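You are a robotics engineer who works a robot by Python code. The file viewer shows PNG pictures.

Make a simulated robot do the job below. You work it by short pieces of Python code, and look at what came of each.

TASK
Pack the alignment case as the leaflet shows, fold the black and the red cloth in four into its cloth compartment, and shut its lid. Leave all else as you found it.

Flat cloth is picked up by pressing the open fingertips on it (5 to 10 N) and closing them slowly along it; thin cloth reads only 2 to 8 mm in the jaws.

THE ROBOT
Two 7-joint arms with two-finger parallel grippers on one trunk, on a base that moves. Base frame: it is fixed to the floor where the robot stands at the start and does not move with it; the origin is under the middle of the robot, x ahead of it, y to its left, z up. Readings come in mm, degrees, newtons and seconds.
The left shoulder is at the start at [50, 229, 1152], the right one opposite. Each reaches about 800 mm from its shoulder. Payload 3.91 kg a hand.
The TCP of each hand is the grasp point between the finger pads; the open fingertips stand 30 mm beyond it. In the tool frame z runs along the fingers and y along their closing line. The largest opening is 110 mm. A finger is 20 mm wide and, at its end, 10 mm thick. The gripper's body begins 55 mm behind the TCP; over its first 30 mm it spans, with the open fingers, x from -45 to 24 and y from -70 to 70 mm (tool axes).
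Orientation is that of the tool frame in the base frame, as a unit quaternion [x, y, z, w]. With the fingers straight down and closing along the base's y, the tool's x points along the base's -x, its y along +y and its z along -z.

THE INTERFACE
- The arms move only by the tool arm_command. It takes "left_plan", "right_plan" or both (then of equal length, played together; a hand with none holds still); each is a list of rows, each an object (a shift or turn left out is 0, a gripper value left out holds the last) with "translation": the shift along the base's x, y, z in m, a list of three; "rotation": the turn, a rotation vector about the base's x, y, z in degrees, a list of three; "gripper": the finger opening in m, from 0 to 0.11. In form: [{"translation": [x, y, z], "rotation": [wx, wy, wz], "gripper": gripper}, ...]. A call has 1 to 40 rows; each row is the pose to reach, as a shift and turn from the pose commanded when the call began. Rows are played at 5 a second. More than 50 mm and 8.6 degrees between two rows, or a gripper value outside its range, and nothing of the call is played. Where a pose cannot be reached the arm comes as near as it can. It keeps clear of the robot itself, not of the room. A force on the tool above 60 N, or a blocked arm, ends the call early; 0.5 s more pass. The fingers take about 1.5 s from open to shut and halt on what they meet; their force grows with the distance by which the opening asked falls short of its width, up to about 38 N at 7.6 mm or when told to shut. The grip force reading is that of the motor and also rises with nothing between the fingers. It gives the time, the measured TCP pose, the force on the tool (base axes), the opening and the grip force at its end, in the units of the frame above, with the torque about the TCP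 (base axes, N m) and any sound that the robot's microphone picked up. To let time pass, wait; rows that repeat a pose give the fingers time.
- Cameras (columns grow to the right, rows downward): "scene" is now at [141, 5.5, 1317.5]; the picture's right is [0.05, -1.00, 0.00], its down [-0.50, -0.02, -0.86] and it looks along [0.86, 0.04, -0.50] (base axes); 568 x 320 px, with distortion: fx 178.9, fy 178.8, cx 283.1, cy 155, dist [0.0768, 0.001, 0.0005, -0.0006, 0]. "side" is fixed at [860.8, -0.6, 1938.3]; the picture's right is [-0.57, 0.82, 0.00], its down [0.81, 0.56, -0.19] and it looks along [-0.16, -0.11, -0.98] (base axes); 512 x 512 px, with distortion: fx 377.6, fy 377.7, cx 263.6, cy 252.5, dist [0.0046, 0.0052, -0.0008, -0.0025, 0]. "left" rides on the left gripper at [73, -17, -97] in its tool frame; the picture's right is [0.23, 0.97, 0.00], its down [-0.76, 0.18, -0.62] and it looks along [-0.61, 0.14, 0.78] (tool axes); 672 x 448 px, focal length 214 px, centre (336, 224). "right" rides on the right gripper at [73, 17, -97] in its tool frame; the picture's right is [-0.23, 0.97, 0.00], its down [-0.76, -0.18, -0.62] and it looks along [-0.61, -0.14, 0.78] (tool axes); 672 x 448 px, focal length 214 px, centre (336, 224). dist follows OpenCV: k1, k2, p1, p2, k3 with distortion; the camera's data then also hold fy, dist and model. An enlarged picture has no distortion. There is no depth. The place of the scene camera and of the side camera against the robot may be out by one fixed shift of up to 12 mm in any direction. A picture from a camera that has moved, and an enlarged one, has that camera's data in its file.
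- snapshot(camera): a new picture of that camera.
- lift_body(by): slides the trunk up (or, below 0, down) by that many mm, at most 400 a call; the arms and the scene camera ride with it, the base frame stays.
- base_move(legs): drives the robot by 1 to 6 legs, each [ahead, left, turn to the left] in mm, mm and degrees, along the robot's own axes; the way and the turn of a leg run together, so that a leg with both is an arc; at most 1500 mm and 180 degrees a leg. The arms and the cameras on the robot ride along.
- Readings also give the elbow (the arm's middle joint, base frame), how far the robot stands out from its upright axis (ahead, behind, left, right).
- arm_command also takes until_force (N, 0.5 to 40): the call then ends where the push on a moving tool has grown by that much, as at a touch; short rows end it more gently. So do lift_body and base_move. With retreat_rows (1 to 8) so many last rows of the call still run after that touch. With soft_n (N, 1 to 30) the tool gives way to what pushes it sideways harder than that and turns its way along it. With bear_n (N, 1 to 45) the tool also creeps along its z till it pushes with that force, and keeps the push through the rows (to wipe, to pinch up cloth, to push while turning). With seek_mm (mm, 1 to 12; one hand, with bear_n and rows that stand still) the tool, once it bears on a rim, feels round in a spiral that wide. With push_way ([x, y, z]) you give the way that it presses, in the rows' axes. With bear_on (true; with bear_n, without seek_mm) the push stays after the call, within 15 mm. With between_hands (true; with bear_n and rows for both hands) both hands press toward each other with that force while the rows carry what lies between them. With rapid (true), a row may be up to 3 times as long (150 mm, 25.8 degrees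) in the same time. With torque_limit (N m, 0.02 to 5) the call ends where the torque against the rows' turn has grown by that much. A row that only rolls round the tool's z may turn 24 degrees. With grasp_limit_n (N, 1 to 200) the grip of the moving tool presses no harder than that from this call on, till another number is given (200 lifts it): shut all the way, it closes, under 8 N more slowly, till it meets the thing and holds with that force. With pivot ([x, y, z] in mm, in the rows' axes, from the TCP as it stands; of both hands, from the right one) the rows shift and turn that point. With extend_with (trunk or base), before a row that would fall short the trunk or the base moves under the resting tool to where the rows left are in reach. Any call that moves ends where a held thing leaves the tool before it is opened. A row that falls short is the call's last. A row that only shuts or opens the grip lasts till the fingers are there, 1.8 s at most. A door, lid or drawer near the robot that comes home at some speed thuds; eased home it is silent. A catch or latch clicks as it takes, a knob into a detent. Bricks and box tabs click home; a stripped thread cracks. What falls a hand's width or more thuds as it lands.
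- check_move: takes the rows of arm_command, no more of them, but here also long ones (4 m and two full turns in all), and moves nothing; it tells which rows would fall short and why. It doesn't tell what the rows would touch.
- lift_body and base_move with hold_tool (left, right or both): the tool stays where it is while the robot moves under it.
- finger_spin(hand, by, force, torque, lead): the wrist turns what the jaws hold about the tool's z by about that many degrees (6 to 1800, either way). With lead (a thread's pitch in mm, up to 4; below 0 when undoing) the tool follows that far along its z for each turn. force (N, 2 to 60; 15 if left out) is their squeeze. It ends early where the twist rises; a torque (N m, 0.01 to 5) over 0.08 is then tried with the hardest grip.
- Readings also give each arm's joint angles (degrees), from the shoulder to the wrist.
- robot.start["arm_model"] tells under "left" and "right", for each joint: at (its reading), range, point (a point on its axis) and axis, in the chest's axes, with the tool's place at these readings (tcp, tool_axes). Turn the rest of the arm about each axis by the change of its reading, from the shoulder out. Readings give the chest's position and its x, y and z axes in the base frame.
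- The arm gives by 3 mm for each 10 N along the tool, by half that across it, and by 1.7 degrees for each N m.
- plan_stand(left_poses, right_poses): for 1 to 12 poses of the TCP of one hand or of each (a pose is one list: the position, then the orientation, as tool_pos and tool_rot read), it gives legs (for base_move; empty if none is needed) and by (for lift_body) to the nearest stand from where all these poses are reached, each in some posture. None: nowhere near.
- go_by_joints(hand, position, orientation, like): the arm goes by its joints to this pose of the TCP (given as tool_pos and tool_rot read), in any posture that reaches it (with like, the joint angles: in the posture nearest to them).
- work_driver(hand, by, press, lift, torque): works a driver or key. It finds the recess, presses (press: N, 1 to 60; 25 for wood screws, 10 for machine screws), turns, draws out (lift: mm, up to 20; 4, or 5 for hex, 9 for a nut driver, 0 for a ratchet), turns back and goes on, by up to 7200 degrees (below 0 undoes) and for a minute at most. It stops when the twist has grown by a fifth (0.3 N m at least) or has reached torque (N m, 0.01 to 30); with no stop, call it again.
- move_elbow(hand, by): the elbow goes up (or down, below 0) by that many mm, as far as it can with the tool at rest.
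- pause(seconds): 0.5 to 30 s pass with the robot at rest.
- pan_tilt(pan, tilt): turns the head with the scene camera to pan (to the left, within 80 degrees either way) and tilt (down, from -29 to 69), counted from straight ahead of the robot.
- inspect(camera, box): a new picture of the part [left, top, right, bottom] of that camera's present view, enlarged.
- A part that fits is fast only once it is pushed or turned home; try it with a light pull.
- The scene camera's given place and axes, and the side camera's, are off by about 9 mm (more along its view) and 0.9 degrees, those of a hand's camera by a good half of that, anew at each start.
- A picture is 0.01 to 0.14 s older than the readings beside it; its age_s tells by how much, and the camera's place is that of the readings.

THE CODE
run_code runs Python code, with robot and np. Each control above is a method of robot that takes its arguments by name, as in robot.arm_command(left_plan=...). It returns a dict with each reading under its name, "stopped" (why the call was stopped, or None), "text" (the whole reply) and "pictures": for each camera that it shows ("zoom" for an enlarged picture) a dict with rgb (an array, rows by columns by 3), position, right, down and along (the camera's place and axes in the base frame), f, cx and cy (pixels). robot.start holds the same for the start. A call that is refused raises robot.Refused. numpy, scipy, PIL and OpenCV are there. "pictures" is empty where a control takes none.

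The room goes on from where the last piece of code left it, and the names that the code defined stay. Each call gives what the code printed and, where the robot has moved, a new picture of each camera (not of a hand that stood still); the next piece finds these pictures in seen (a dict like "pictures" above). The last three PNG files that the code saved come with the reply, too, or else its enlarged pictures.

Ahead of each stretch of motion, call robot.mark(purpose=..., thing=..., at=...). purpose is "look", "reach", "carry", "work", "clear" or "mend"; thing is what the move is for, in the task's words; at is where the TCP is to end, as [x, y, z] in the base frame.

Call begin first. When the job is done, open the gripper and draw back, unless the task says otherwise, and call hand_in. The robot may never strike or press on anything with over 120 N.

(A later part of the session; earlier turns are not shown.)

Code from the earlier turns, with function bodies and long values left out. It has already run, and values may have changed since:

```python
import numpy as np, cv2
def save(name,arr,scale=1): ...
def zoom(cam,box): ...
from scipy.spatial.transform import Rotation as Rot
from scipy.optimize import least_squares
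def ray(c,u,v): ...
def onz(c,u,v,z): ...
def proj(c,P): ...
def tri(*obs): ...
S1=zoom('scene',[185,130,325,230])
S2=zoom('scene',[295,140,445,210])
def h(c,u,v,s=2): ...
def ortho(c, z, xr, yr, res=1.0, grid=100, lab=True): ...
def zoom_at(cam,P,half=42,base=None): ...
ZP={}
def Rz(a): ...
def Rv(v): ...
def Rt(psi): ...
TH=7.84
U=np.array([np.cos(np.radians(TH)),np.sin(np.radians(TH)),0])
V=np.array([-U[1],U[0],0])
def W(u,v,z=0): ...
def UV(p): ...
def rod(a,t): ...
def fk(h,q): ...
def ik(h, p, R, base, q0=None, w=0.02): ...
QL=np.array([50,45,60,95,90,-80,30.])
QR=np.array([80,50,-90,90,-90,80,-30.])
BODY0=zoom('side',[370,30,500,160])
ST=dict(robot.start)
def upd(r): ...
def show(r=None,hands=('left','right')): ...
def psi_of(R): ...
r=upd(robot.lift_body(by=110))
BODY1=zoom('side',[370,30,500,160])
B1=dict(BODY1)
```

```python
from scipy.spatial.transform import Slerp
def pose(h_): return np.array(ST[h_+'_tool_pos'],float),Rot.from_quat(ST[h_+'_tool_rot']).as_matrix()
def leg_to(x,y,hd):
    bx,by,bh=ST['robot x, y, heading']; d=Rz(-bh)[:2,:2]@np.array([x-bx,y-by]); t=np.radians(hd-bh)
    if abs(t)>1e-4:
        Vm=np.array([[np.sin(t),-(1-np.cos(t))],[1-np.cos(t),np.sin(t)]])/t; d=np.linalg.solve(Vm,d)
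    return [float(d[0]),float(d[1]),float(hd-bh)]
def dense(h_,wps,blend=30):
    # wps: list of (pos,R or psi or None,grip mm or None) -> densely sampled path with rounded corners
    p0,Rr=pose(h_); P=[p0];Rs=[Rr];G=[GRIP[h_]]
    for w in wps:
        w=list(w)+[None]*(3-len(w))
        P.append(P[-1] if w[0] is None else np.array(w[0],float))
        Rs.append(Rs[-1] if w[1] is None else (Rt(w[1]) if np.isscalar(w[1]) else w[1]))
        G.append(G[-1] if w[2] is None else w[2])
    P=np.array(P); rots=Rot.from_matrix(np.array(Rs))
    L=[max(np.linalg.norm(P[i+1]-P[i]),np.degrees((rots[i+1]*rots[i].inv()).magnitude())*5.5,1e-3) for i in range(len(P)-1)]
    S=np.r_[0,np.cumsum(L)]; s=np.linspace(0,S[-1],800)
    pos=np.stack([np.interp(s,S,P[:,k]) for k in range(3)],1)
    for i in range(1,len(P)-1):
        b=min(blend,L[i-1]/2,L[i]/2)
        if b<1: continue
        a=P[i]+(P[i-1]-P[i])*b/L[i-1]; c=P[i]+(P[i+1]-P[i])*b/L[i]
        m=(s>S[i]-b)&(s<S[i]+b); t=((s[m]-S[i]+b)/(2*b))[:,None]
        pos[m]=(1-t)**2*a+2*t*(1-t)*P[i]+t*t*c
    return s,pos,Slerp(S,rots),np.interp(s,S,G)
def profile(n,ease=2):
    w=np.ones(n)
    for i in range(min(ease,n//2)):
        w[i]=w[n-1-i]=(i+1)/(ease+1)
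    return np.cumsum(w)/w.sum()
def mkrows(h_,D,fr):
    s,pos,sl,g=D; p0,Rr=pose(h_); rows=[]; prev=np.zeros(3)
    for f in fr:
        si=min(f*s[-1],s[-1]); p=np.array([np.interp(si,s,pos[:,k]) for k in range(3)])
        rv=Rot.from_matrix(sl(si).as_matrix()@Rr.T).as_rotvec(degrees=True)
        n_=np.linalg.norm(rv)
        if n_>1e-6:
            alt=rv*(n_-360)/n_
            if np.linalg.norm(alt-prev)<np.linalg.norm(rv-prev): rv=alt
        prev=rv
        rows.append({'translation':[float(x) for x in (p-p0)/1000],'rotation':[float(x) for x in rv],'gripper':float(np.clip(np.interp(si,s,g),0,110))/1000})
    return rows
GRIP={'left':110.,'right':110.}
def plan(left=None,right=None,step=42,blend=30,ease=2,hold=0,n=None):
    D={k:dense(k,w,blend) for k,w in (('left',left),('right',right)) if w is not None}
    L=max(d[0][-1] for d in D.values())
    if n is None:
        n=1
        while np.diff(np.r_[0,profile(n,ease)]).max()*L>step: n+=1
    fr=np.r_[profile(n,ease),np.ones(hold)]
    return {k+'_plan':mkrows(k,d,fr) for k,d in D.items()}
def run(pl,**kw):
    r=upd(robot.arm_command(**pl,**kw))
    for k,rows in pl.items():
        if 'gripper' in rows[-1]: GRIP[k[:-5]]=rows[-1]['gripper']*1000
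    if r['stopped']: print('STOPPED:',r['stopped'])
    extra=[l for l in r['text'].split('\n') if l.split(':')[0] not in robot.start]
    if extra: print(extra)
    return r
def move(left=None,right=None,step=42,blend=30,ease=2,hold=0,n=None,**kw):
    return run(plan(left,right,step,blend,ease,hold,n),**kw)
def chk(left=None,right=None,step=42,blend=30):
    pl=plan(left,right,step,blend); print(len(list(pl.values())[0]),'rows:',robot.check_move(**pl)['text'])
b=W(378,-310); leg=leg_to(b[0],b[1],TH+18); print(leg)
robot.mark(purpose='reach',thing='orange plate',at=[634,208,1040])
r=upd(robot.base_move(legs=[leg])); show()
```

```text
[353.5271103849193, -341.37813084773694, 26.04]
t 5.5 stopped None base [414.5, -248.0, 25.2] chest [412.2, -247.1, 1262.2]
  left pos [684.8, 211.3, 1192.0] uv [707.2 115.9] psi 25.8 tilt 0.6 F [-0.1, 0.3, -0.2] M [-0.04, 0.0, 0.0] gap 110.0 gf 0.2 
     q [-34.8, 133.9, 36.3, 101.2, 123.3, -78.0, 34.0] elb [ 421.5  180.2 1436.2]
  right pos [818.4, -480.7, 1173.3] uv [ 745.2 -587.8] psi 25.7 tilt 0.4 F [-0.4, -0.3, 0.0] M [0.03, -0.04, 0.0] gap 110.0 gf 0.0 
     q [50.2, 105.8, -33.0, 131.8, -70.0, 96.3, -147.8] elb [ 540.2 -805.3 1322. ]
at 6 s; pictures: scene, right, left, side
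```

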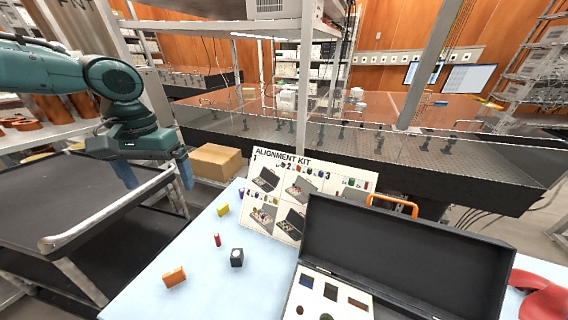

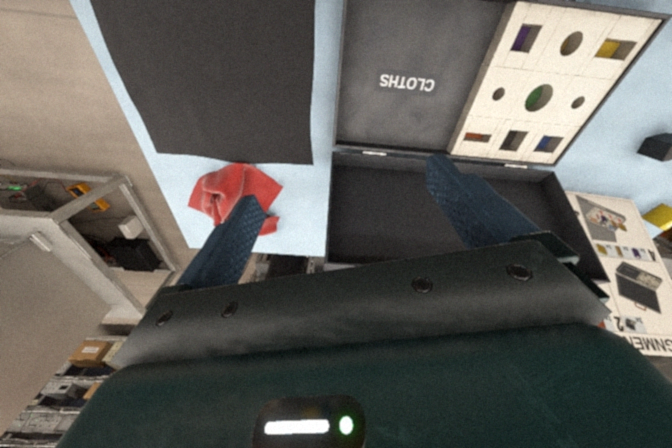

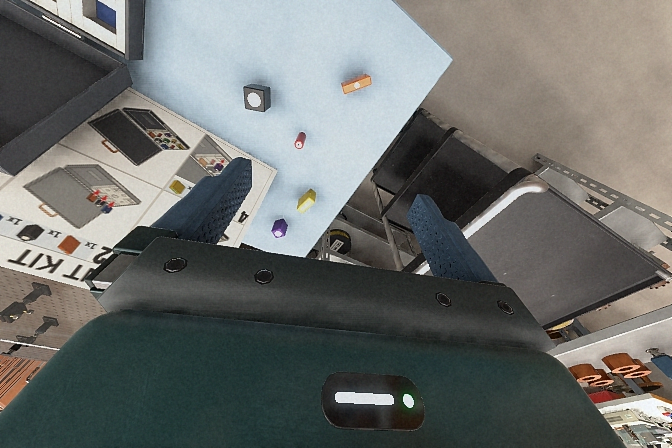

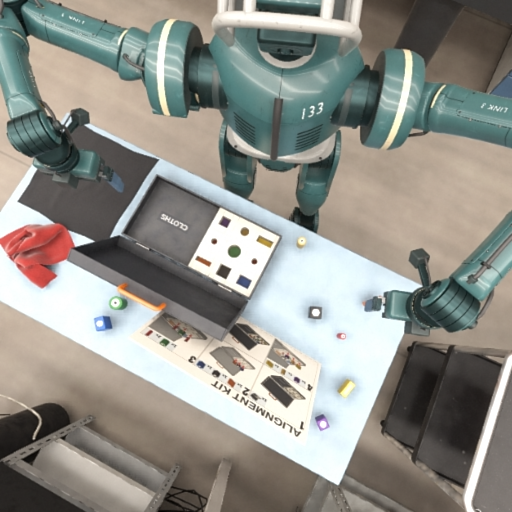

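```python
from scipy import ndimage as ndi
FC=np.array([739.0,-186.8,888])
POCK={'blue':(1,1,27.6,37.6),'black':(1,0,33.7,33.7),'orange':(1,-1,13.6,45.7),'redL':(0,1,17.8,0),'green':(0,0,37.8,0),'redR':(0,-1,17.8,0),'yellow':(-1,1,19.7,45.7),'brass':(-1,0,25.8,0),'purple':(-1,-1,27.6,27.6)}
PTS={'h_'+k:FC+64*a*U+64*b*V for k,(a,b,_,_) in POCK.items()}
PTS.update({'t_orange':np.array([633.3,208.7,910]),'t_black':np.array([752,95.3,906.]),'t_red1':np.array([763.5,189,912]),'t_brass':np.array([609.3,-45.5,909]),'t_purple':np.array([977.3,266.3,907]),'t_blue':np.array([1106.8,-363.8,907]),'t_green':np.array([1039.8,-364.2,907])})
DOT={'t_orange':4,'t_black':10,'t_red1':5,'t_brass':7.5,'t_purple':8,'t_blue':8,'t_green':11,'t_red2':5}
CORR={k:np.zeros(6) for k in('left','right','side','scene')}
def camR(c): 
    M=np.array([c['right'],c['down'],c['along']],float).T; u_,_,vt=np.linalg.svd(M); return u_@vt
def corr(c,cam,x=None):
    x=CORR[cam] if x is None else x
    Rc=camR(c); d=dict(c); d['position']=np.array(c['position'],float)+Rc@x[:3]; Rn=Rc@Rv(x[3:])
    d['right'],d['down'],d['along']=Rn.T; return d
def detect(c,name,P,half=32,res=0.2):
    im=ortho(c,P[2],(P[0]-half,P[0]+half),(P[1]-half,P[1]+half),res,0); n=im.shape[0]
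    g=ndi.gaussian_filter(im.astype(float).min(2),1.2)
    if name.startswith('t_'):
        area=np.pi*DOT[name]**2/res**2; best=None
        for thr in np.linspace(g.max()*0.6,g.max()*0.97,12):
            lab,k=ndi.label(ndi.binary_fill_holes(g>thr))
            for i in range(1,k+1):
                m=lab==i; a=m.sum()
                if not .6*area<a<1.5*area: continue
                yy,xx=np.nonzero(m); rr=np.hypot(yy-yy.mean(),xx-xx.mean()); sc=rr.max()/np.sqrt(a/np.pi)-1+0.1*abs(a/area-1)
                if best is None or sc<best[0]: best=(sc,yy.mean(),xx.mean(),m)
        if best is None or best[0]>0.22: return None,im
    else:
        _,_,a_,b_=POCK[name[2:]]; area=(a_*b_ if b_ else np.pi*a_*a_/4)/res**2; best=None
        ref=np.percentile(g,80)
        for fr in np.linspace(.72,.95,12):
            lab,k=ndi.label(ndi.binary_opening(ndi.binary_fill_holes(g<fr*ref),iterations=4))
            for i in range(1,k+1):
                m=lab==i; a=m.sum()
                if not .88*area<a<1.12*area or m[0].any() or m[-1].any() or m[:,0].any() or m[:,-1].any(): continue
                yy,xx=np.nonzero(m); sc=abs(a/area-1)
                dx=-(yy-yy.mean())*res; dy=-(xx-xx.mean())*res; du=dx*U[0]+dy*U[1]; dv=dx*V[0]+dy*V[1]
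                out=((abs(du)>a_/2+.7)|(abs(dv)>b_/2+.7)).mean() if b_ else (np.hypot(du,dv)>a_/2+.7).mean()
                if out>0.03: continue
                if best is None or sc<best[0]: best=(sc,yy.mean(),xx.mean(),m)
        if best is None: return None,im
    Q=np.array([P[0]+half-best[1]*res,P[1]+half-best[2]*res,P[2]])
    im=im.copy(); im[best[3]^ndi.binary_erosion(best[3],iterations=1)]=(255,0,255)
    return Q,im
VIEWS=[]
def observe(cam,names,half=32,name='a.png',keep=True):
    base=robot.snapshot(camera=cam)['pictures'][cam]; cb=corr(base,cam); H,Wd=base['rgb'].shape[:2]
    vw=dict(cam=cam,c={k:v for k,v in base.items() if k!='rgb'},obs={},t=ST['clock']); tiles=[]
    for n in names:
        P=PTS[n]; dep=(P-cb['position'])@cb['along']
        if dep<20: continue
        u,v=proj(cb,P)
        if not(8<u<Wd-8 and 8<v<H-8): continue
        cs=proj(cb,[P+[a*half,b*half,0] for a in(-1,1) for b in(-1,1)])
        hw=max(Wd/12,np.abs(cs[:,0]-u).max(),np.abs(cs[:,1]-v).max()*Wd/H); hw=min(hw,Wd/2-1); hh=hw*H/Wd
        l=np.clip(u-hw,0,Wd-2*hw); t=np.clip(v-hh,0,H-2*hh)
        z=corr(zoom(cam,[l,t,l+2*hw,t+2*hh]),cam)
        Q,im=detect(z,n,P,half); im=cv2.resize(im,(200,200),interpolation=cv2.INTER_AREA); cv2.putText(im,n,(2,12),0,.45,(255,0,0),1); tiles.append(im)
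        if Q is not None:
            d=camR(z).T@(Q-z['position']); vw['obs'][n]=d/np.linalg.norm(d); print('  ',cam,n,Q-P)
    if keep and vw['obs']: VIEWS.append(vw)
    while len(tiles)%6: tiles.append(np.zeros((200,200,3),np.uint8))
    if tiles and name: save(name,np.vstack([np.hstack(tiles[i:i+6]) for i in range(0,len(tiles),6)]))
    return vw
observe('side',list(PTS),name='a.png')
observe('left',['t_orange','t_black','t_red1','t_purple','h_blue'],name='b.png')
observe('right',[k for k in PTS if k[0]=='h']+['t_black'],name='c.png');
```

```text
side h_blue [0. 0. 0.]
   side h_black [ 0.2 -0.3  0. ]
   side h_orange [ 0.3 -0.5  0. ]
   side h_redL [-0.2 -0.1  0. ]
   side h_green [-0.  -0.4  0. ]
   side h_redR [ 0.1 -0.8  0. ]
   side h_yellow [-0.4 -0.2  0. ]
   side h_brass [-0.3 -0.5  0. ]
   side h_purple [-0.1 -0.6  0. ]
   side t_black [-0.1  0.2  0. ]
   side t_red1 [0.  0.1 0. ]
   side t_brass [0.  0.1 0. ]
   side t_purple [0.  0.2 0. ]
   side t_blue [-0.1  0.1  0. ]
   side t_green [0.1 0.2 0. ]
   left t_orange [-0.2  4.1  0. ]
   left t_black [-3.2  5.8  0. ]
   left t_red1 [-2.1  3.9  0. ]
   left t_purple [-8.6  1.8  0. ]
   right h_redL [-9.1 16.3  0. ]
   right h_redR [-9.3 11.8  0. ]
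   right h_brass [-11.   14.6   0. ]
   right h_purple [-10.9  12.3   0. ]
at 6 s; pictures: a.png, b.png, c.png
```

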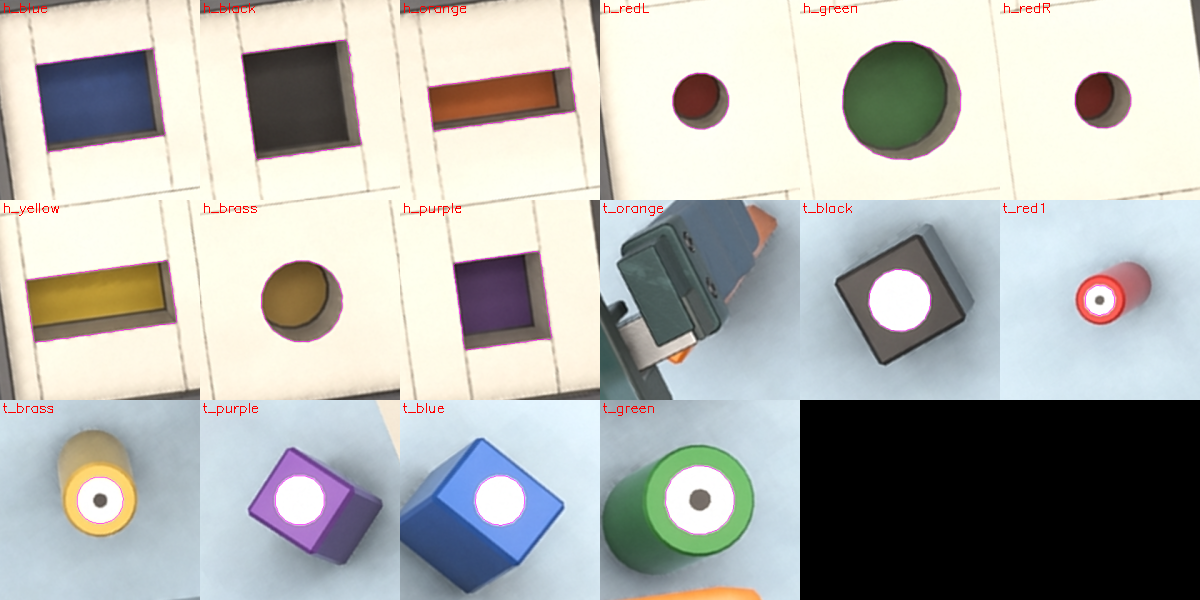

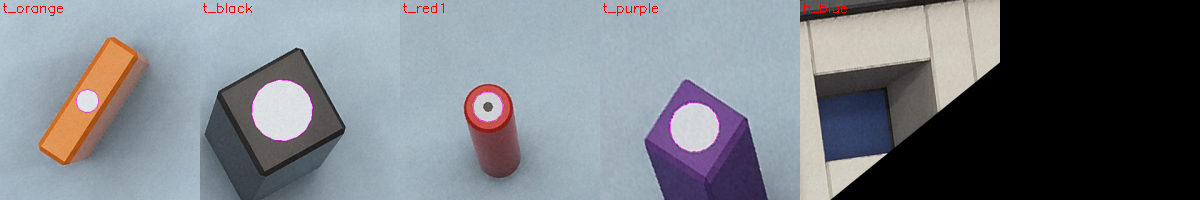

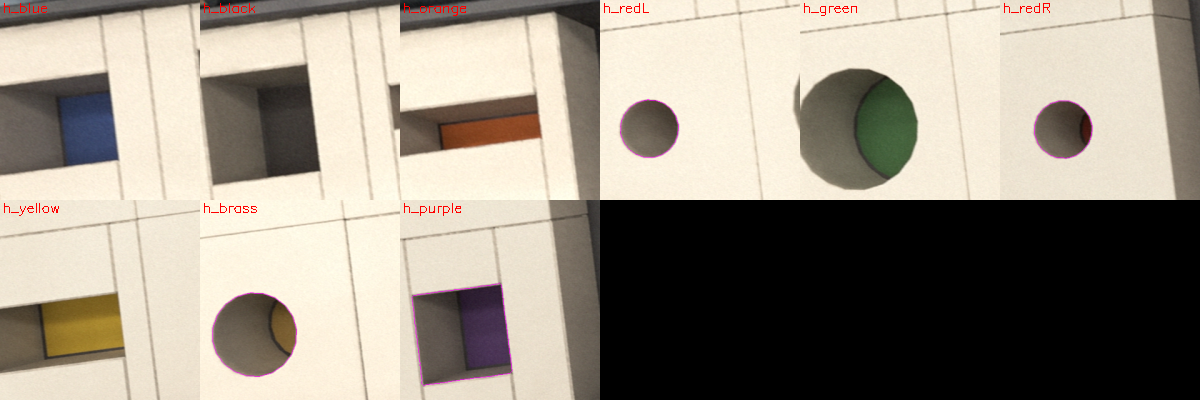

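```python
def addview(cam,items):
    c0=items[0][1][0]; vw=dict(cam=cam,c={k:v for k,v in c0.items() if k!='rgb'},obs={},t=ST['clock'])
    for n,(c,u,v) in items:
        o,d=ray(c,u,v); vw['obs'][n]=camR(c).T@d
    VIEWS.append(vw); return vw
VIEWS.pop()
observe('right',[k for k in PTS if k[0]=='h']+['t_black'],half=46,name='c.png')
Q,_=detect(ZP['orange'],'t_orange',PTS['t_orange']); d=camR(ZP['orange']).T@(Q-ZP['orange']['position']); VIEWS[0]['obs']['t_orange']=d/np.linalg.norm(d)
addview('scene',[('t_brass',h(S1,876,388)),('t_orange',h(S1,422,339)),('t_black',h(S1,649,235)),('t_red1',h(S1,510.5,211)),('t_purple',h(S1,479,77)),('h_green',h(S2,338,311)),('h_brass',h(S2,384,393)),('h_redL',h(S2,213,318)),('h_redR',h(S2,459,305))])
observe('scene',['t_orange','t_black','t_red1','t_purple','h_blue','h_black','h_orange','h_redL'],half=46,name='a.png')
FOAM=np.r_[FC,TH]
def bundle(verbose=True):
    global FOAM
    cams=['left','right','side','scene']; tn=[k for k in PTS if k[0]=='t']
    nv=len(VIEWS)
    def unpack(x):
        C={k:x[6*i:6*i+6] for i,k in enumerate(cams)}; F=x[24:28]; P={k:x[28+3*i:31+3*i] for i,k in enumerate(tn)}
        u_=Rz(F[3])[:,0]; v_=Rz(F[3])[:,1]
        for k,(a,b,_,_) in POCK.items(): P['h_'+k]=F[:3]+64*a*u_+64*b*v_
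        return C,F,P,x[28+3*len(tn):].reshape(nv,6)
    Rcs=[camR(v['c']) for v in VIEWS]
    def f(x,det=False):
        C,F,P,E=unpack(x); res=[]; dd=[]
        for k in cams: res+= list(C[k][:3]/(3.5 if k in('left','right') else 9))+list(C[k][3:]/(.35 if k in('left','right') else .6))
        for k in tn: res+=list((P[k]-PTS[k])/50)
        for v,e,Rc in zip(VIEWS,E,Rcs):
            sp,sr={'side':(.05,.005),'scene':(2,.25)}.get(v['cam'],(1.8,.2))
            res+=list(e[:3]/sp)+list(e[3:]/sr)
            pos=np.array(v['c']['position'])+Rc@C[v['cam']][:3]+e[:3]; Rn=Rv(e[3:])@Rc@Rv(C[v['cam']][3:]); dv=[]
            for n,d in v['obs'].items():
                q=Rn.T@(P[n]-pos); r_=np.cross(q,d); s=0.15+np.linalg.norm(q)*(0.0006 if v['cam']=='scene' else 0.0002); res+=list(r_/s); dv.append(np.linalg.norm(r_))
            dd.append(dv)
        return dd if det else np.array(res)
    x0=np.r_[np.concatenate([CORR[k] for k in cams]),FOAM,np.concatenate([PTS[k] for k in tn]),np.concatenate([v.get('e',np.zeros(6)) for v in VIEWS])]
    s=least_squares(f,x0,loss='soft_l1',f_scale=2.5,x_scale='jac',max_nfev=40); C,F,P,E=unpack(s.x)
    CORR.update({k:v.copy() for k,v in C.items()}); FOAM=F.copy(); PTS.update({k:v.copy() for k,v in P.items()})
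    for v,e in zip(VIEWS,E): v['e']=e.copy()
    if verbose:
        for k in cams: print(k,np.round(C[k],2).tolist())
        print('foam',np.round(F,2).tolist()); print({k:np.round(P[k],1).tolist() for k in tn})
        for v,e,dv in list(zip(VIEWS,E,f(s.x,True)))[-8:]: print(v['cam'],v['t'],np.round(e,2).tolist(),'res',np.round(dv,1).tolist())
bundle()
```

```text
right h_blue [-7.5 15.2  0. ]
   right h_black [-7.7 13.   0. ]
   right h_orange [-8. 11.  0.]
   right h_redL [-9.1 16.2  0. ]
   right h_green [-9.2 13.9  0. ]
   right h_redR [-9.4 11.8  0. ]
   right h_yellow [-10.9  16.7   0. ]
   right h_brass [-11.   14.5   0. ]
   right h_purple [-10.9  12.2   0. ]
   scene t_orange [ 8.1 -0.4  0. ]
   scene t_black [ 4.  -0.8  0. ]
   scene t_red1 [ 6.1 -1.2  0. ]
   scene t_purple [ 1.3 -6.5  0. ]
   scene h_blue [2.1 2.5 0. ]
   scene h_black [1.4 3.  0. ]
   scene h_orange [0.5 3.7 0. ]
left [-1.06, 1.92, -2.93, -0.05, -0.24, 0.09]
right [-0.11, -1.08, 4.31, -0.35, -0.4, -0.27]
side [2.59, 2.9, 3.88, 0.13, 0.07, 0.48]
scene [0.23, -3.64, -7.74, -0.2, -0.2, 0.0]
foam [736.53, -183.67, 889.0, 7.44]
{'t_orange': [635.0, 211.3, 910.9], 't_black': [751.8, 97.6, 905.6], 't_red1': [764.3, 190.5, 913.4], 't_brass': [608.5, -41.4, 909.1], 't_purple': [977.9, 266.5, 904.3], 't_blue': [1101.6, -363.2, 905.6], 't_green': [1035.0, -362.9, 905.7]}
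side 5.5 [0.0, 0.0, -0.0, -0.0, 0.0, -0.0] res [0.1, 0.1, 0.1, 0.0, 0.1, 0.2, 0.1, 0.0, 0.1, 0.0, 0.0, 0.0, 0.0, 0.0, 0.0, 0.1]
left 5.5 [0.13, -0.26, 0.9, -0.02, -0.04, -0.07] res [0.0, 0.0, 0.0, 0.0]
right 5.5 [0.41, 0.07, -1.0, -0.12, -0.14, -0.01] res [0.1, 0.1, 0.1, 0.1, 0.1, 0.1, 0.1, 0.1, 0.1]
scene 5.5 [-0.63, -0.97, 0.4, 0.01, 0.06, 0.0] res [0.1, 0.2, 0.3, 0.2, 0.5, 0.4, 0.4, 0.4, 0.5]
scene 5.5 [-0.04, 1.04, -0.07, 0.01, -0.02, 0.03] res [0.2, 0.3, 0.0, 0.3, 0.1, 0.1, 0.1]
at 6 s; pictures: c.png, a.png
```

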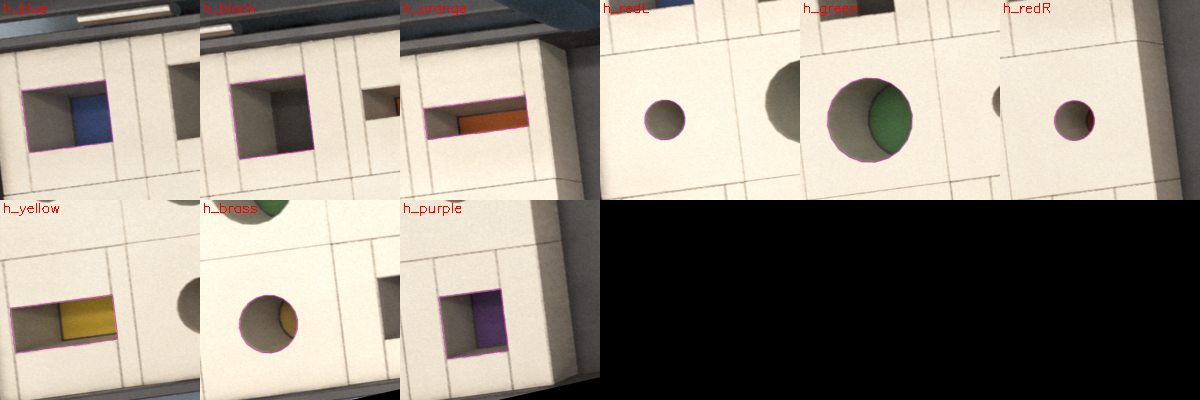

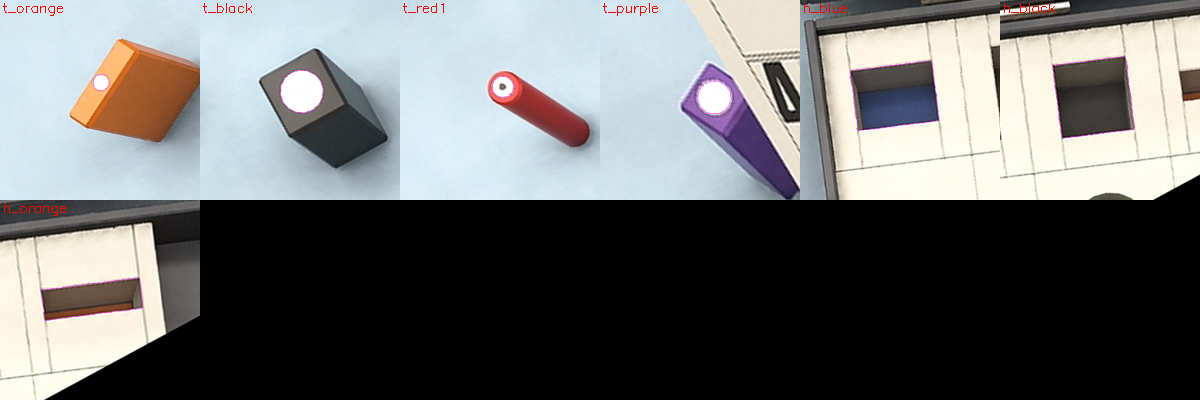

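```python
def toolW(h_,pts):
    p,Rr=pose(h_); return p+np.atleast_2d(pts)@Rr.T
FZ={}
tiles=[]
for h_ in('left','right'):
    base=robot.snapshot(camera=h_)['pictures'][h_]
    for s in(-1,1):
        z=zoom_at(h_,toolW(h_,[0,s*58,22])[0],56,base); FZ[h_,s]=z
        im=z['rgb'].copy(); im=(255*(im/255)**.7).astype(np.uint8)
        for cc,col in((z,(255,0,0)),(corr(z,h_),(0,255,0))):
            for poly in([[10,s*55,0],[10,s*55,30],[-10,s*55,30],[-10,s*55,0]],[[10,s*55,30],[10,s*65,30],[10,s*65,0]]):
                cv2.polylines(im,[np.round(proj(cc,toolW(h_,poly))*16).astype(np.int32)],False,col,1,cv2.LINE_AA,4)
        tiles.append(im)
save('a.png',np.vstack([np.hstack(tiles[:2]),np.hstack(tiles[2:])]))
```

```text
at 6 s; pictures: a.png
```

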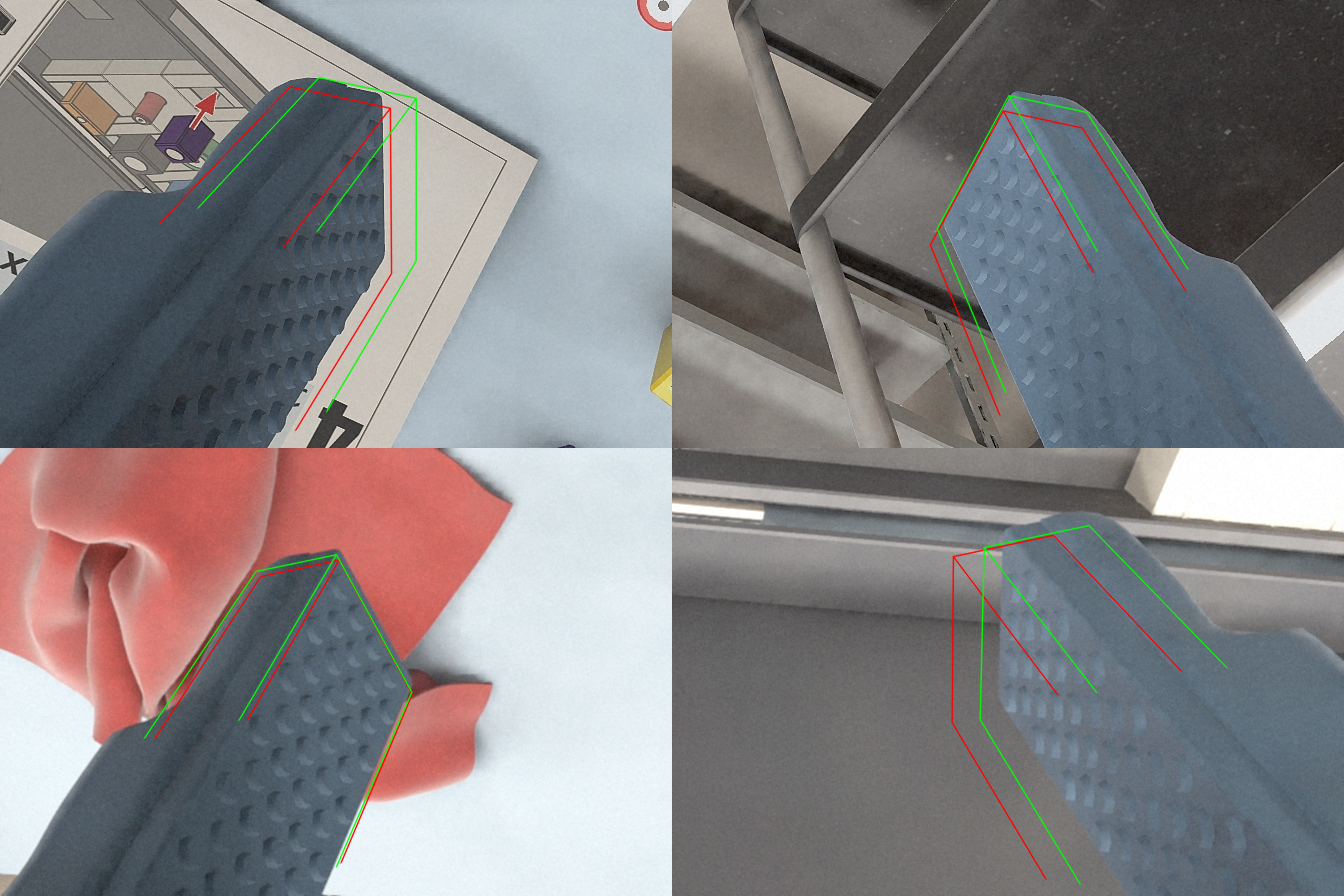

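```python
FING=[]
for h_,s,near,far in [('left',-1,(383,94),(384,258)),('left',1,(340,92),(272,228)),('right',-1,(340,102),(412,244)),('right',1,(331,84),(328,242))]:
    z=FZ[h_,s]; Rc=camR(z)
    for px,x in((near,10),(far,-10)):
        o,d=ray(z,*px); FING.append((h_,Rc.T@(toolW(h_,[x,s*55,30])[0]-o),Rc.T@d))
def bundle(verbose=True,last=8):
    global FOAM
    cams=['left','right','side','scene']; tn=[k for k in PTS if k[0]=='t']
    nv=len(VIEWS)
    def unpack(x):
        C={k:x[6*i:6*i+6] for i,k in enumerate(cams)}; F=x[24:28]; P={k:x[28+3*i:31+3*i] for i,k in enumerate(tn)}
        u_=Rz(F[3])[:,0]; v_=Rz(F[3])[:,1]
        for k,(a,b,_,_) in POCK.items(): P['h_'+k]=F[:3]+64*a*u_+64*b*v_
        return C,F,P,x[28+3*len(tn):].reshape(nv,6)
    Rcs=[camR(v['c']) for v in VIEWS]
    def f(x,det=False):
        C,F,P,E=unpack(x); res=[]; dd=[]; Rm={k:Rv(C[k][3:]) for k in cams}
        for k in cams: res+= list(C[k][:3]/(3.5 if k in('left','right') else 9))+list(C[k][3:]/(.35 if k in('left','right') else .6))
        for k in tn: res+=list((P[k]-PTS[k])/50)
        fr=[]
        for k,q,d in FING:
            r_=np.cross(Rm[k].T@(q-C[k][:3]),d); res+=list(r_/.6); fr.append(np.linalg.norm(r_))
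        for v,e,Rc in zip(VIEWS,E,Rcs):
            sp,sr={'side':(.05,.005),'scene':(2,.25)}.get(v['cam'],(2.2,.3))
            res+=list(e[:3]/sp)+list(e[3:]/sr)
            pos=np.array(v['c']['position'])+Rc@C[v['cam']][:3]+e[:3]; Rn=Rv(e[3:])@Rc@Rm[v['cam']]
            q=(np.array([P[n] for n in v['obs']])-pos)@Rn; r_=np.cross(q,np.array(list(v['obs'].values())))
            s=0.15+np.linalg.norm(q,axis=1)*(0.0006 if v['cam']=='scene' else 0.0002); res+=list((r_/s[:,None]).ravel()); dd.append(np.linalg.norm(r_,axis=1))
        return (dd,fr) if det else np.array(res)
    x0=np.r_[np.concatenate([CORR[k] for k in cams]),FOAM,np.concatenate([PTS[k] for k in tn]),np.concatenate([v.get('e',np.zeros(6)) for v in VIEWS])]
    s=least_squares(f,x0,loss='soft_l1',f_scale=2.5,x_scale='jac',max_nfev=25); C,F,P,E=unpack(s.x)
    CORR.update({k:v.copy() for k,v in C.items()}); FOAM=F.copy(); PTS.update({k:v.copy() for k,v in P.items()})
    for v,e in zip(VIEWS,E): v['e']=e.copy()
    dd,fr=f(s.x,True)
    if verbose:
        for k in cams: print(k,np.round(C[k],2).tolist())
        print('fing',np.round(fr,1)); print('foam',np.round(F,2).tolist()); print({k:np.round(P[k],1).tolist() for k in tn})
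    for v,e,dv in list(zip(VIEWS,E,dd))[-last:]: print(v['cam'],v['t'],np.round(e,2).tolist(),'res',np.round(dv,1).tolist())
bundle()
def curbase(): 
    c=ST['chest position']; return (c[0],c[1],ST['robot x, y, heading'][2],c[2])
QL=np.array([50,40,-70,100,80,-90,0.])
q,e,pts=ik('left',[635,211,1010],Rt(-33),curbase(),QL); print(q,e,UV(pts[3]))
for p,psi in [((635,211,922),-33),((809,-239,960),-82),((752,97,918),28),((800,-175,950),8),((752,97,918),-62),((800,-175,950),-82)]:
    q2,e,pts=ik('left',p,Rt(psi),curbase(),q); print(q2,round(e,1),UV(pts[3]))
```

```text
left [0.38, 1.39, 2.08, -0.06, -0.3, 0.18]
right [-1.27, -0.15, 6.78, -0.28, -0.41, 0.07]
side [2.04, 4.39, 5.6, 0.07, 0.05, 0.59]
scene [-0.78, -2.67, -4.75, -0.19, -0.09, -0.0]
fing [0.5 0.3 0.2 0.6 0.4 0.6 0.3 1.6]
foam [738.72, -183.26, 886.68, 7.33]
{'t_orange': [637.8, 212.0, 908.2], 't_black': [754.4, 98.2, 903.0], 't_red1': [767.1, 191.0, 910.7], 't_brass': [610.9, -40.8, 906.6], 't_purple': [981.0, 266.7, 901.6], 't_blue': [1103.1, -362.7, 905.7], 't_green': [1036.5, -362.4, 905.8]}
side 5.5 [0.0, 0.0, -0.0, -0.0, 0.0, -0.0] res [0.1, 0.1, 0.1, 0.0, 0.1, 0.2, 0.1, 0.0, 0.1, 0.0, 0.0, 0.0, 0.0, 0.0, 0.0, 0.1]
left 5.5 [0.8, -1.37, 2.14, -0.18, -0.18, -0.06] res [0.0, 0.0, 0.0, 0.0]
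right 5.5 [-0.4, 0.97, -1.99, -0.3, -0.24, 0.15] res [0.0, 0.1, 0.1, 0.1, 0.1, 0.1, 0.0, 0.1, 0.1]
scene 5.5 [-0.49, -0.57, 0.23, 0.04, 0.06, 0.02] res [0.0, 0.2, 0.4, 0.2, 0.4, 0.3, 0.4, 0.5, 0.5]
scene 5.5 [0.06, 0.7, -0.0, -0.02, -0.04, -0.0] res [0.2, 0.3, 0.1, 0.3, 0.1, 0.1, 0.1]
[ 56.4  68.3 -62.3 114.5  77.6 -91.3 -15.1] 0.005044313255790789 [ 379.2  235.2 1197.4]
[ 48.3  65.1 -67.6 108.6  69.  -80.3 -16.3] 0.0 [ 382.3  227.7 1169.8]
[ 65.  -13.8 -84.2  73.5  63.3 -93.9 -22. ] 0.0 [ 639.   -76.2 1138.8]
[ 50.2  35.5 -64.1  96.3  58.8 -93.4  55.3] 0.0 [ 502.9  152.1 1100.6]
[  55.3   -4.2  -73.8   83.2   52.6 -101.6   61.2] 0.0 [ 611.1  -31.  1091.6]
[ 57.9  37.8 -74.8  96.3  64.7 -87.4 -31.5] 0.0 [ 512.3  165.  1130.2]
[ 64.   -2.5 -83.5  83.2  63.2 -93.9 -24. ] 0.0 [ 629.8  -16.1 1128.7]
at 6 s; pictures: none, as the robot has not moved
```

```python
def sim_joint(h_,q1,n=8):
    q0=np.array(ST[h_+'_joint angles']); b=curbase()
    for t in np.linspace(0,1,n+1):
        p,Rr,pts=fk(h_,q0+(q1-q0)*t); Rb=Rz(b[2]); tb=np.array([b[0],b[1],b[3]])
        print(round(t,2),Rb@p+tb,'psi %.0f tilt %.0f'%psi_of(Rb@Rr),'elb',Rb@pts[3]+tb)
tgt=[637.8,212,990]
q,e,pts=ik('left',tgt,Rt(-33),curbase(),QL); sim_joint('left',q)
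def quat(R): return [float(x) for x in Rot.from_matrix(R).as_quat()]
robot.mark(purpose='reach',thing='orange plate',at=[637.8,212,920])
r=upd(robot.go_by_joints(hand='left',position=tgt,orientation=quat(Rt(-33)),like=[float(x) for x in q])); show()
observe('left',['t_orange','t_black','t_red1','t_brass','t_purple'],name='a.png'); bundle(last=2)
```

```text
0.0 [ 688.1  209.1 1191.8] psi 25 tilt 0 elb [ 395.7  236.  1436.5]
0.12 [ 634.8  277.  1192.3] psi 28 tilt 4 elb [ 337.5  244.3 1426.2]
0.25 [ 583.   319.7 1174.4] psi 28 tilt 4 elb [ 289.   250.6 1400.1]
0.38 [ 545.3  338.4 1140.1] psi 26 tilt 2 elb [ 255.   256.2 1362. ]
0.5 [ 529.1  336.4 1096.9] psi 20 tilt 0 elb [ 238.9  262.1 1317.3]
0.62 [ 535.8  318.  1054.1] psi 11 tilt 3 elb [ 241.8  268.5 1272.2]
0.75 [ 561.   288.  1019.6] psi -1 tilt 4 elb [ 262.8  275.  1232.7]
0.88 [597.6 251.  997.9] psi -16 tilt 4 elb [ 299.1  280.5 1204.4]
1.0 [637.8 212.  990. ] psi -33 tilt 0 elb [ 346.   283.5 1191.2]
t 9.2 stopped None base [414.9, -248.1, 25.2] chest [413.0, -247.3, 1262.8]
  left pos [638.4, 212.0, 990.0] uv [661.4 122.9] psi -32.8 tilt 0.2 F [-0.1, 0.2, 0.1] M [-0.03, -0.02, 0.0] gap 110.0 gf 0.1 
     q [53.2, 66.2, -61.7, 112.4, 74.9, -89.9, -15.9] elb [ 381.1  231.5 1186. ]
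  right pos [819.2, -481.0, 1173.1] uv [ 745.9 -588.2] psi 25.7 tilt 0.5 F [0.1, -0.2, 0.0] M [0.02, 0.02, 0.0] gap 110.0 gf 0.0 
     q [50.2, 105.8, -33.2, 131.9, -70.1, 96.2, -147.8] elb [ 541.1 -805.2 1322.8]
   left t_orange [-2.4 -1.3  0. ]
   left t_red1 [-4.9 -2.   0. ]
   left t_brass [-4.  -2.2  0. ]
left [-0.33, 1.21, 2.1, -0.12, -0.04, 0.19]
right [-1.26, -0.17, 6.76, -0.28, -0.41, 0.07]
side [2.04, 4.53, 6.06, 0.11, 0.05, 0.62]
scene [-1.22, -3.09, -4.6, -0.3, -0.05, -0.05]
fing [0.5 0.3 0.2 0.7 0.4 0.6 0.3 1.6]
foam [738.07, -183.61, 886.35, 7.31]
{'t_orange': [637.3, 211.8, 907.4], 't_black': [753.9, 97.9, 902.1], 't_red1': [766.6, 190.8, 909.6], 't_brass': [610.3, -41.1, 906.4], 't_purple': [980.7, 266.5, 900.0], 't_blue': [1102.2, -363.1, 905.7], 't_green': [1035.7, -362.7, 905.8]}
scene 5.5 [0.11, 0.84, -0.22, -0.02, -0.02, -0.01] res [0.1, 0.3, 0.1, 0.3, 0.1, 0.1, 0.1]
left 9.2 [0.5, 0.51, 0.67, 0.13, -0.21, 0.31] res [0.0, 0.1, 0.0]
at 9 s; pictures: scene, left, side, a.png
```

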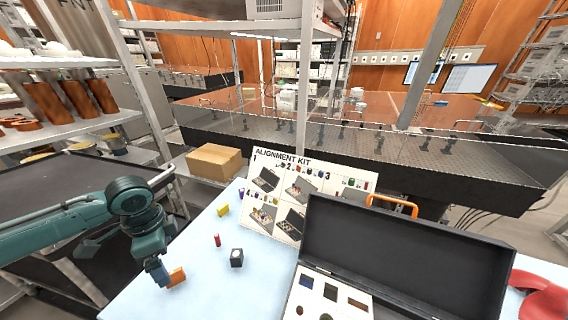

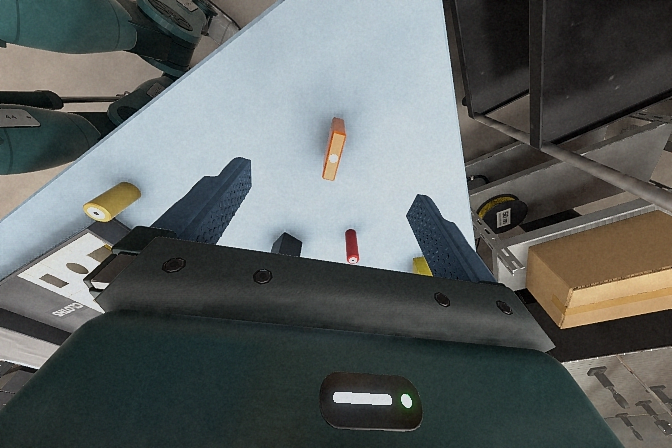

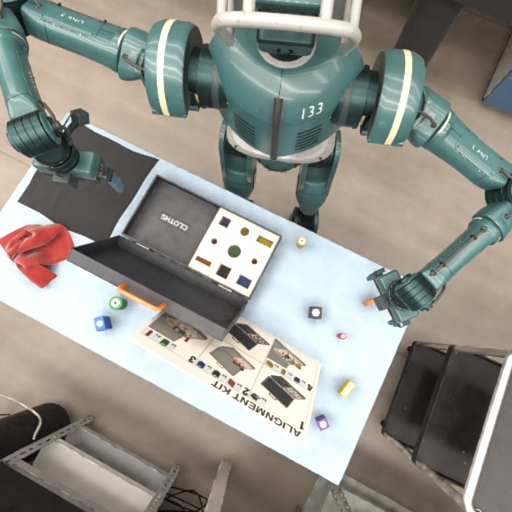

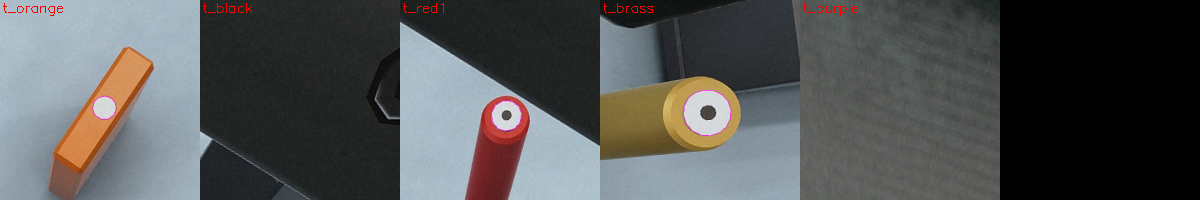

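```python
def offs(h_,v=None):
    # true minus told TCP position and rotation (rotvec deg) from the newest view of that hand
    if v is None: v=[w for w in VIEWS if w['cam']==h_][-1]
    p,_=pose(h_); e=v['e']; return e[:3]+np.cross(np.radians(e[3:]),p-np.array(v['c']['position'])),e[3:]
def truecam(c,cam,v=None):
    if v is None: v=[w for w in VIEWS if w['cam']==cam][-1]
    d=corr(c,cam); e=v['e']; d['position']=d['position']+e[:3]
    for k in('right','down','along'): d[k]=Rv(e[3:])@d[k]
    return d
o,er=offs('left'); print(o,er)
ZG=916.5
P=PTS['t_orange'].copy(); P[2]=ZG; P=P-o
move(left=[(P+[0,0,25],-33.8,45),(P,-33.8,34)],step=25)
move(left=[(None,None,0)],n=1,grasp_limit_n=25)
show(hands=['left'])
z=zoom('left',[276,140,396,240]); save('a.png',z['rgb'],1.5)
```

```text
[1.  1.1 0.9] [ 0.1 -0.2  0.3]
["left joints allow a turn about the tool's z of: [150.0, -190.0]"]
['left_mean force: [-0.17, 0.07, -0.03]', 'right_mean force: [-0.03, -0.13, -0.07]', "left joints allow a turn about the tool's z of: [150.0, -190.0]"]
t 12.1 stopped None base [414.9, -248.1, 25.2] chest [413.1, -247.4, 1262.8]
  left pos [636.1, 210.2, 915.1] uv [658.8 121.5] psi -34.3 tilt 0.1 F [-0.2, 0.0, -0.1] M [0.0, -0.02, 0.0] gap 0.0 gf 20.0 
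     q [45.9, 63.6, -65.5, 107.6, 67.6, -80.5, -18.2] elb [ 381.1  224.2 1162. ]
at 12 s; pictures: scene, left, side, a.png
```

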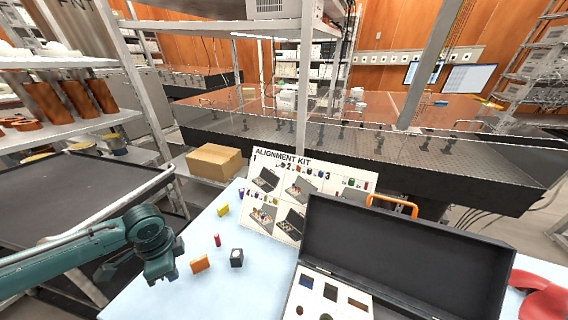

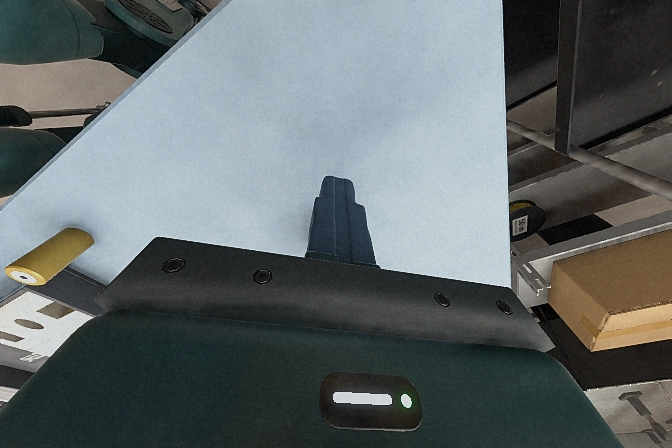

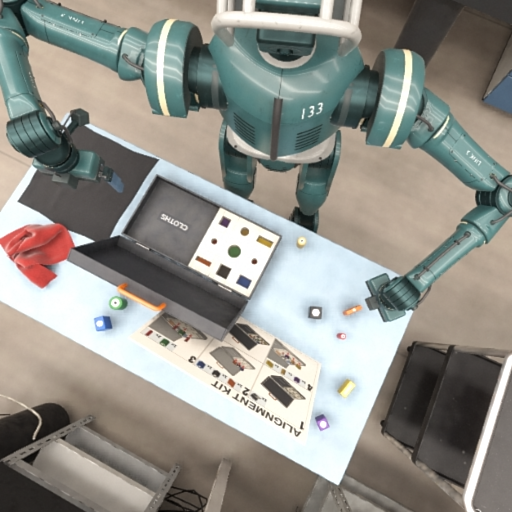

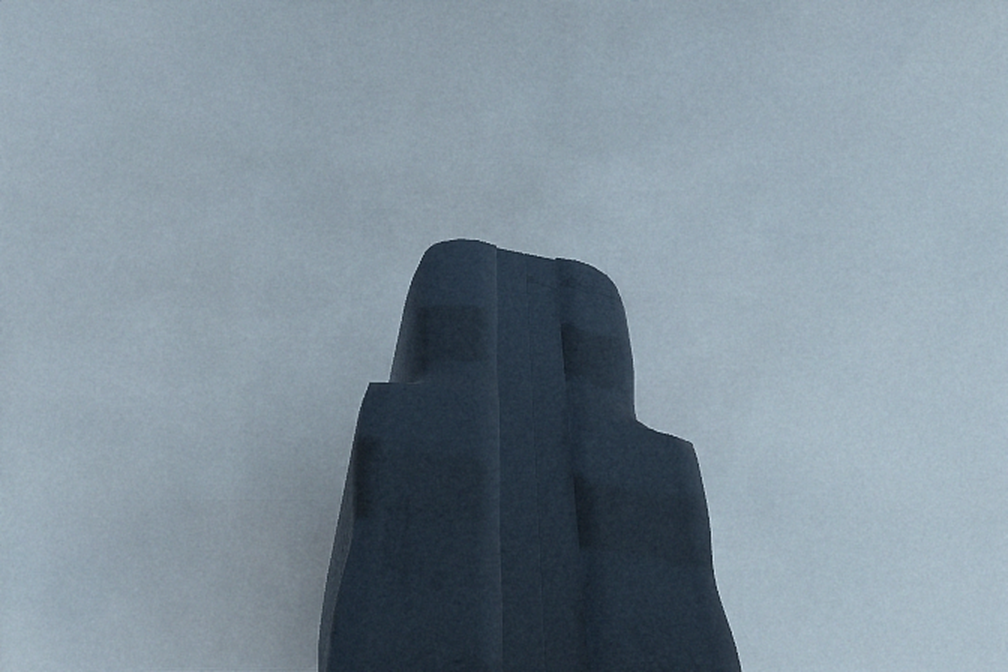

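```python
def retire(name):
    # keep old observations under an alias, as the thing has moved
    i=0
    while name+'_old%d'%i in PTS: i+=1
    al=name+'_old%d'%i; PTS[al]=PTS[name].copy()
    for v in VIEWS:
        if name in v['obs']: v['obs'][al]=v['obs'].pop(name)
retire('t_orange')
cs=corr(seen['side'],'side'); PTS['t_orange']=onz(cs,352,310,907.4); print(PTS['t_orange'])
observe('side',['t_orange','t_black','t_red1','t_brass','t_purple','t_blue','t_green','h_green'],name='a.png')
observe('scene',['t_orange','t_black','t_red1','h_blue','h_black','h_orange'],name=None)
bundle(last=2)
z=corr(zoom_at('side',PTS['t_orange'],42),'side'); p=PTS['t_orange']
save('b.png',ortho(z,p[2],(p[0]-40,p[0]+40),(p[1]-40,p[1]+40),0.1,10))
```

```text
[694.3 174.5 907.4]
   side t_orange [-3.5  4.3  0. ]
   side t_black [ 0.  -0.1  0. ]
   side t_red1 [-0.  0.  0.]
   side t_brass [ 0.1 -0.   0. ]
   side t_purple [0. 0. 0.]
   side t_blue [ 0. -0.  0.]
   side t_green [0.  0.1 0. ]
   side h_green [ 0. -0.  0.]
   scene t_orange [-3.7  3.8  0. ]
   scene t_black [-0.3 -0.9  0. ]
   scene t_red1 [-0.1 -0.4  0. ]
   scene h_blue [-0.3 -0.9  0. ]
   scene h_black [-0.4 -0.9  0. ]
   scene h_orange [-0.4 -0.8  0. ]
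left [-0.35, 1.2, 2.1, -0.12, -0.04, 0.2]
right [-1.26, -0.17, 6.76, -0.28, -0.42, 0.08]
side [1.95, 4.55, 6.03, 0.11, 0.06, 0.63]
scene [-1.5, -3.01, -4.37, -0.29, -0.05, -0.06]
fing [0.5 0.3 0.2 0.6 0.4 0.6 0.3 1.6]
foam [738.11, -183.66, 886.31, 7.3]
{'t_orange': [690.9, 178.8, 907.6], 't_black': [754.0, 97.8, 902.0], 't_red1': [766.7, 190.7, 909.6], 't_brass': [610.4, -41.1, 906.3], 't_purple': [980.9, 266.4, 900.0], 't_blue': [1102.2, -363.2, 905.7], 't_green': [1035.7, -362.7, 905.8], 't_orange_old0': [637.4, 211.8, 907.4]}
side 12.1 [-0.0, 0.0, 0.0, 0.0, 0.0, -0.0] res [0.0, 0.1, 0.0, 0.0, 0.0, 0.0, 0.1, 0.0]
scene 12.1 [0.2, 0.44, -0.23, -0.0, -0.01, 0.02] res [0.0, 0.1, 0.2, 0.1, 0.0, 0.1]
at 12 s; pictures: a.png, b.png
```

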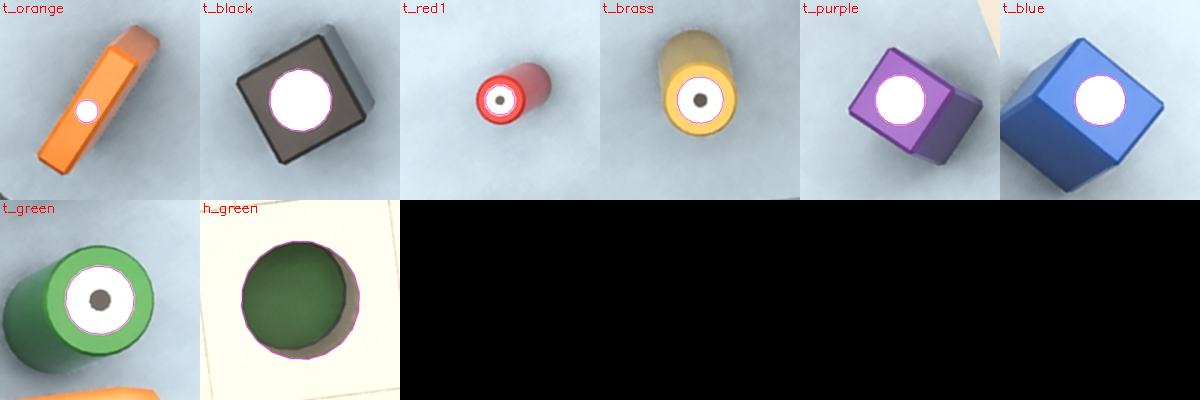

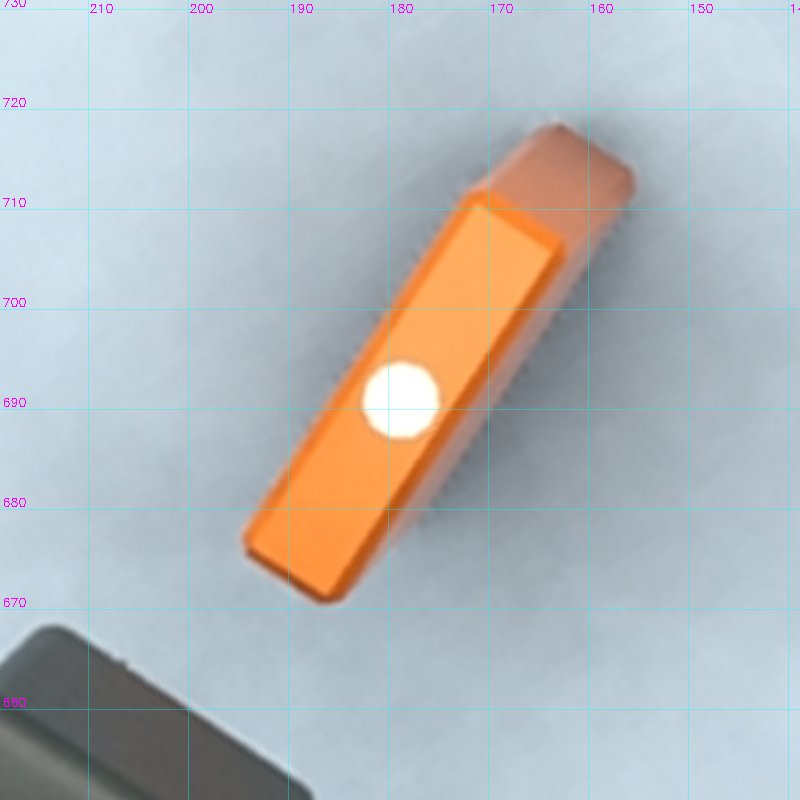

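```python
P=PTS['t_orange'].copy(); P[2]=ZG; P=P-o
robot.mark(purpose='mend',thing='orange plate',at=[float(x) for x in P])
p0,_=pose('left')
move(left=[(p0+(P-p0)*.12+[0,0,24],-33.9,40),(P+[0,0,24],-33.9,40),(P,-33.9,36)],step=18,blend=20)
show(hands=['left'])
def dot_in_tool(h_,name,zt):
    # where the white dot of a part lies in the tool frame, given its height (tool z)
    z=corr(zoom(h_,[280,165,392,240]),h_); P=toolW(h_,[0,0,zt])[0]
    Q,im=detect(z,name,P,24); p,Rr=pose(h_)
    return (None if Q is None else Rr.T@(Q-p)),z
q_,z=dot_in_tool('left','t_orange',ZG-907.5); print(q_); save('a.png',z['rgb'],1.5)
```

```text
["left joints allow a turn about the tool's z of: [160.0, -210.0]"]
t 14.1 stopped None base [414.9, -248.1, 25.2] chest [413.1, -247.4, 1262.8]
  left pos [690.0, 177.6, 916.4] uv [707.8  81.8] psi -33.7 tilt 0.3 F [-0.3, 0.1, -0.1] M [0.0, -0.04, 0.01] gap 37.0 gf 0.0 
     q [49.6, 52.2, -66.0, 101.9, 64.7, -86.0, -13.8] elb [ 434.9  203.7 1136.1]
[ 0.8 -0.5  9. ]
at 14 s; pictures: scene, left, side, a.png
```

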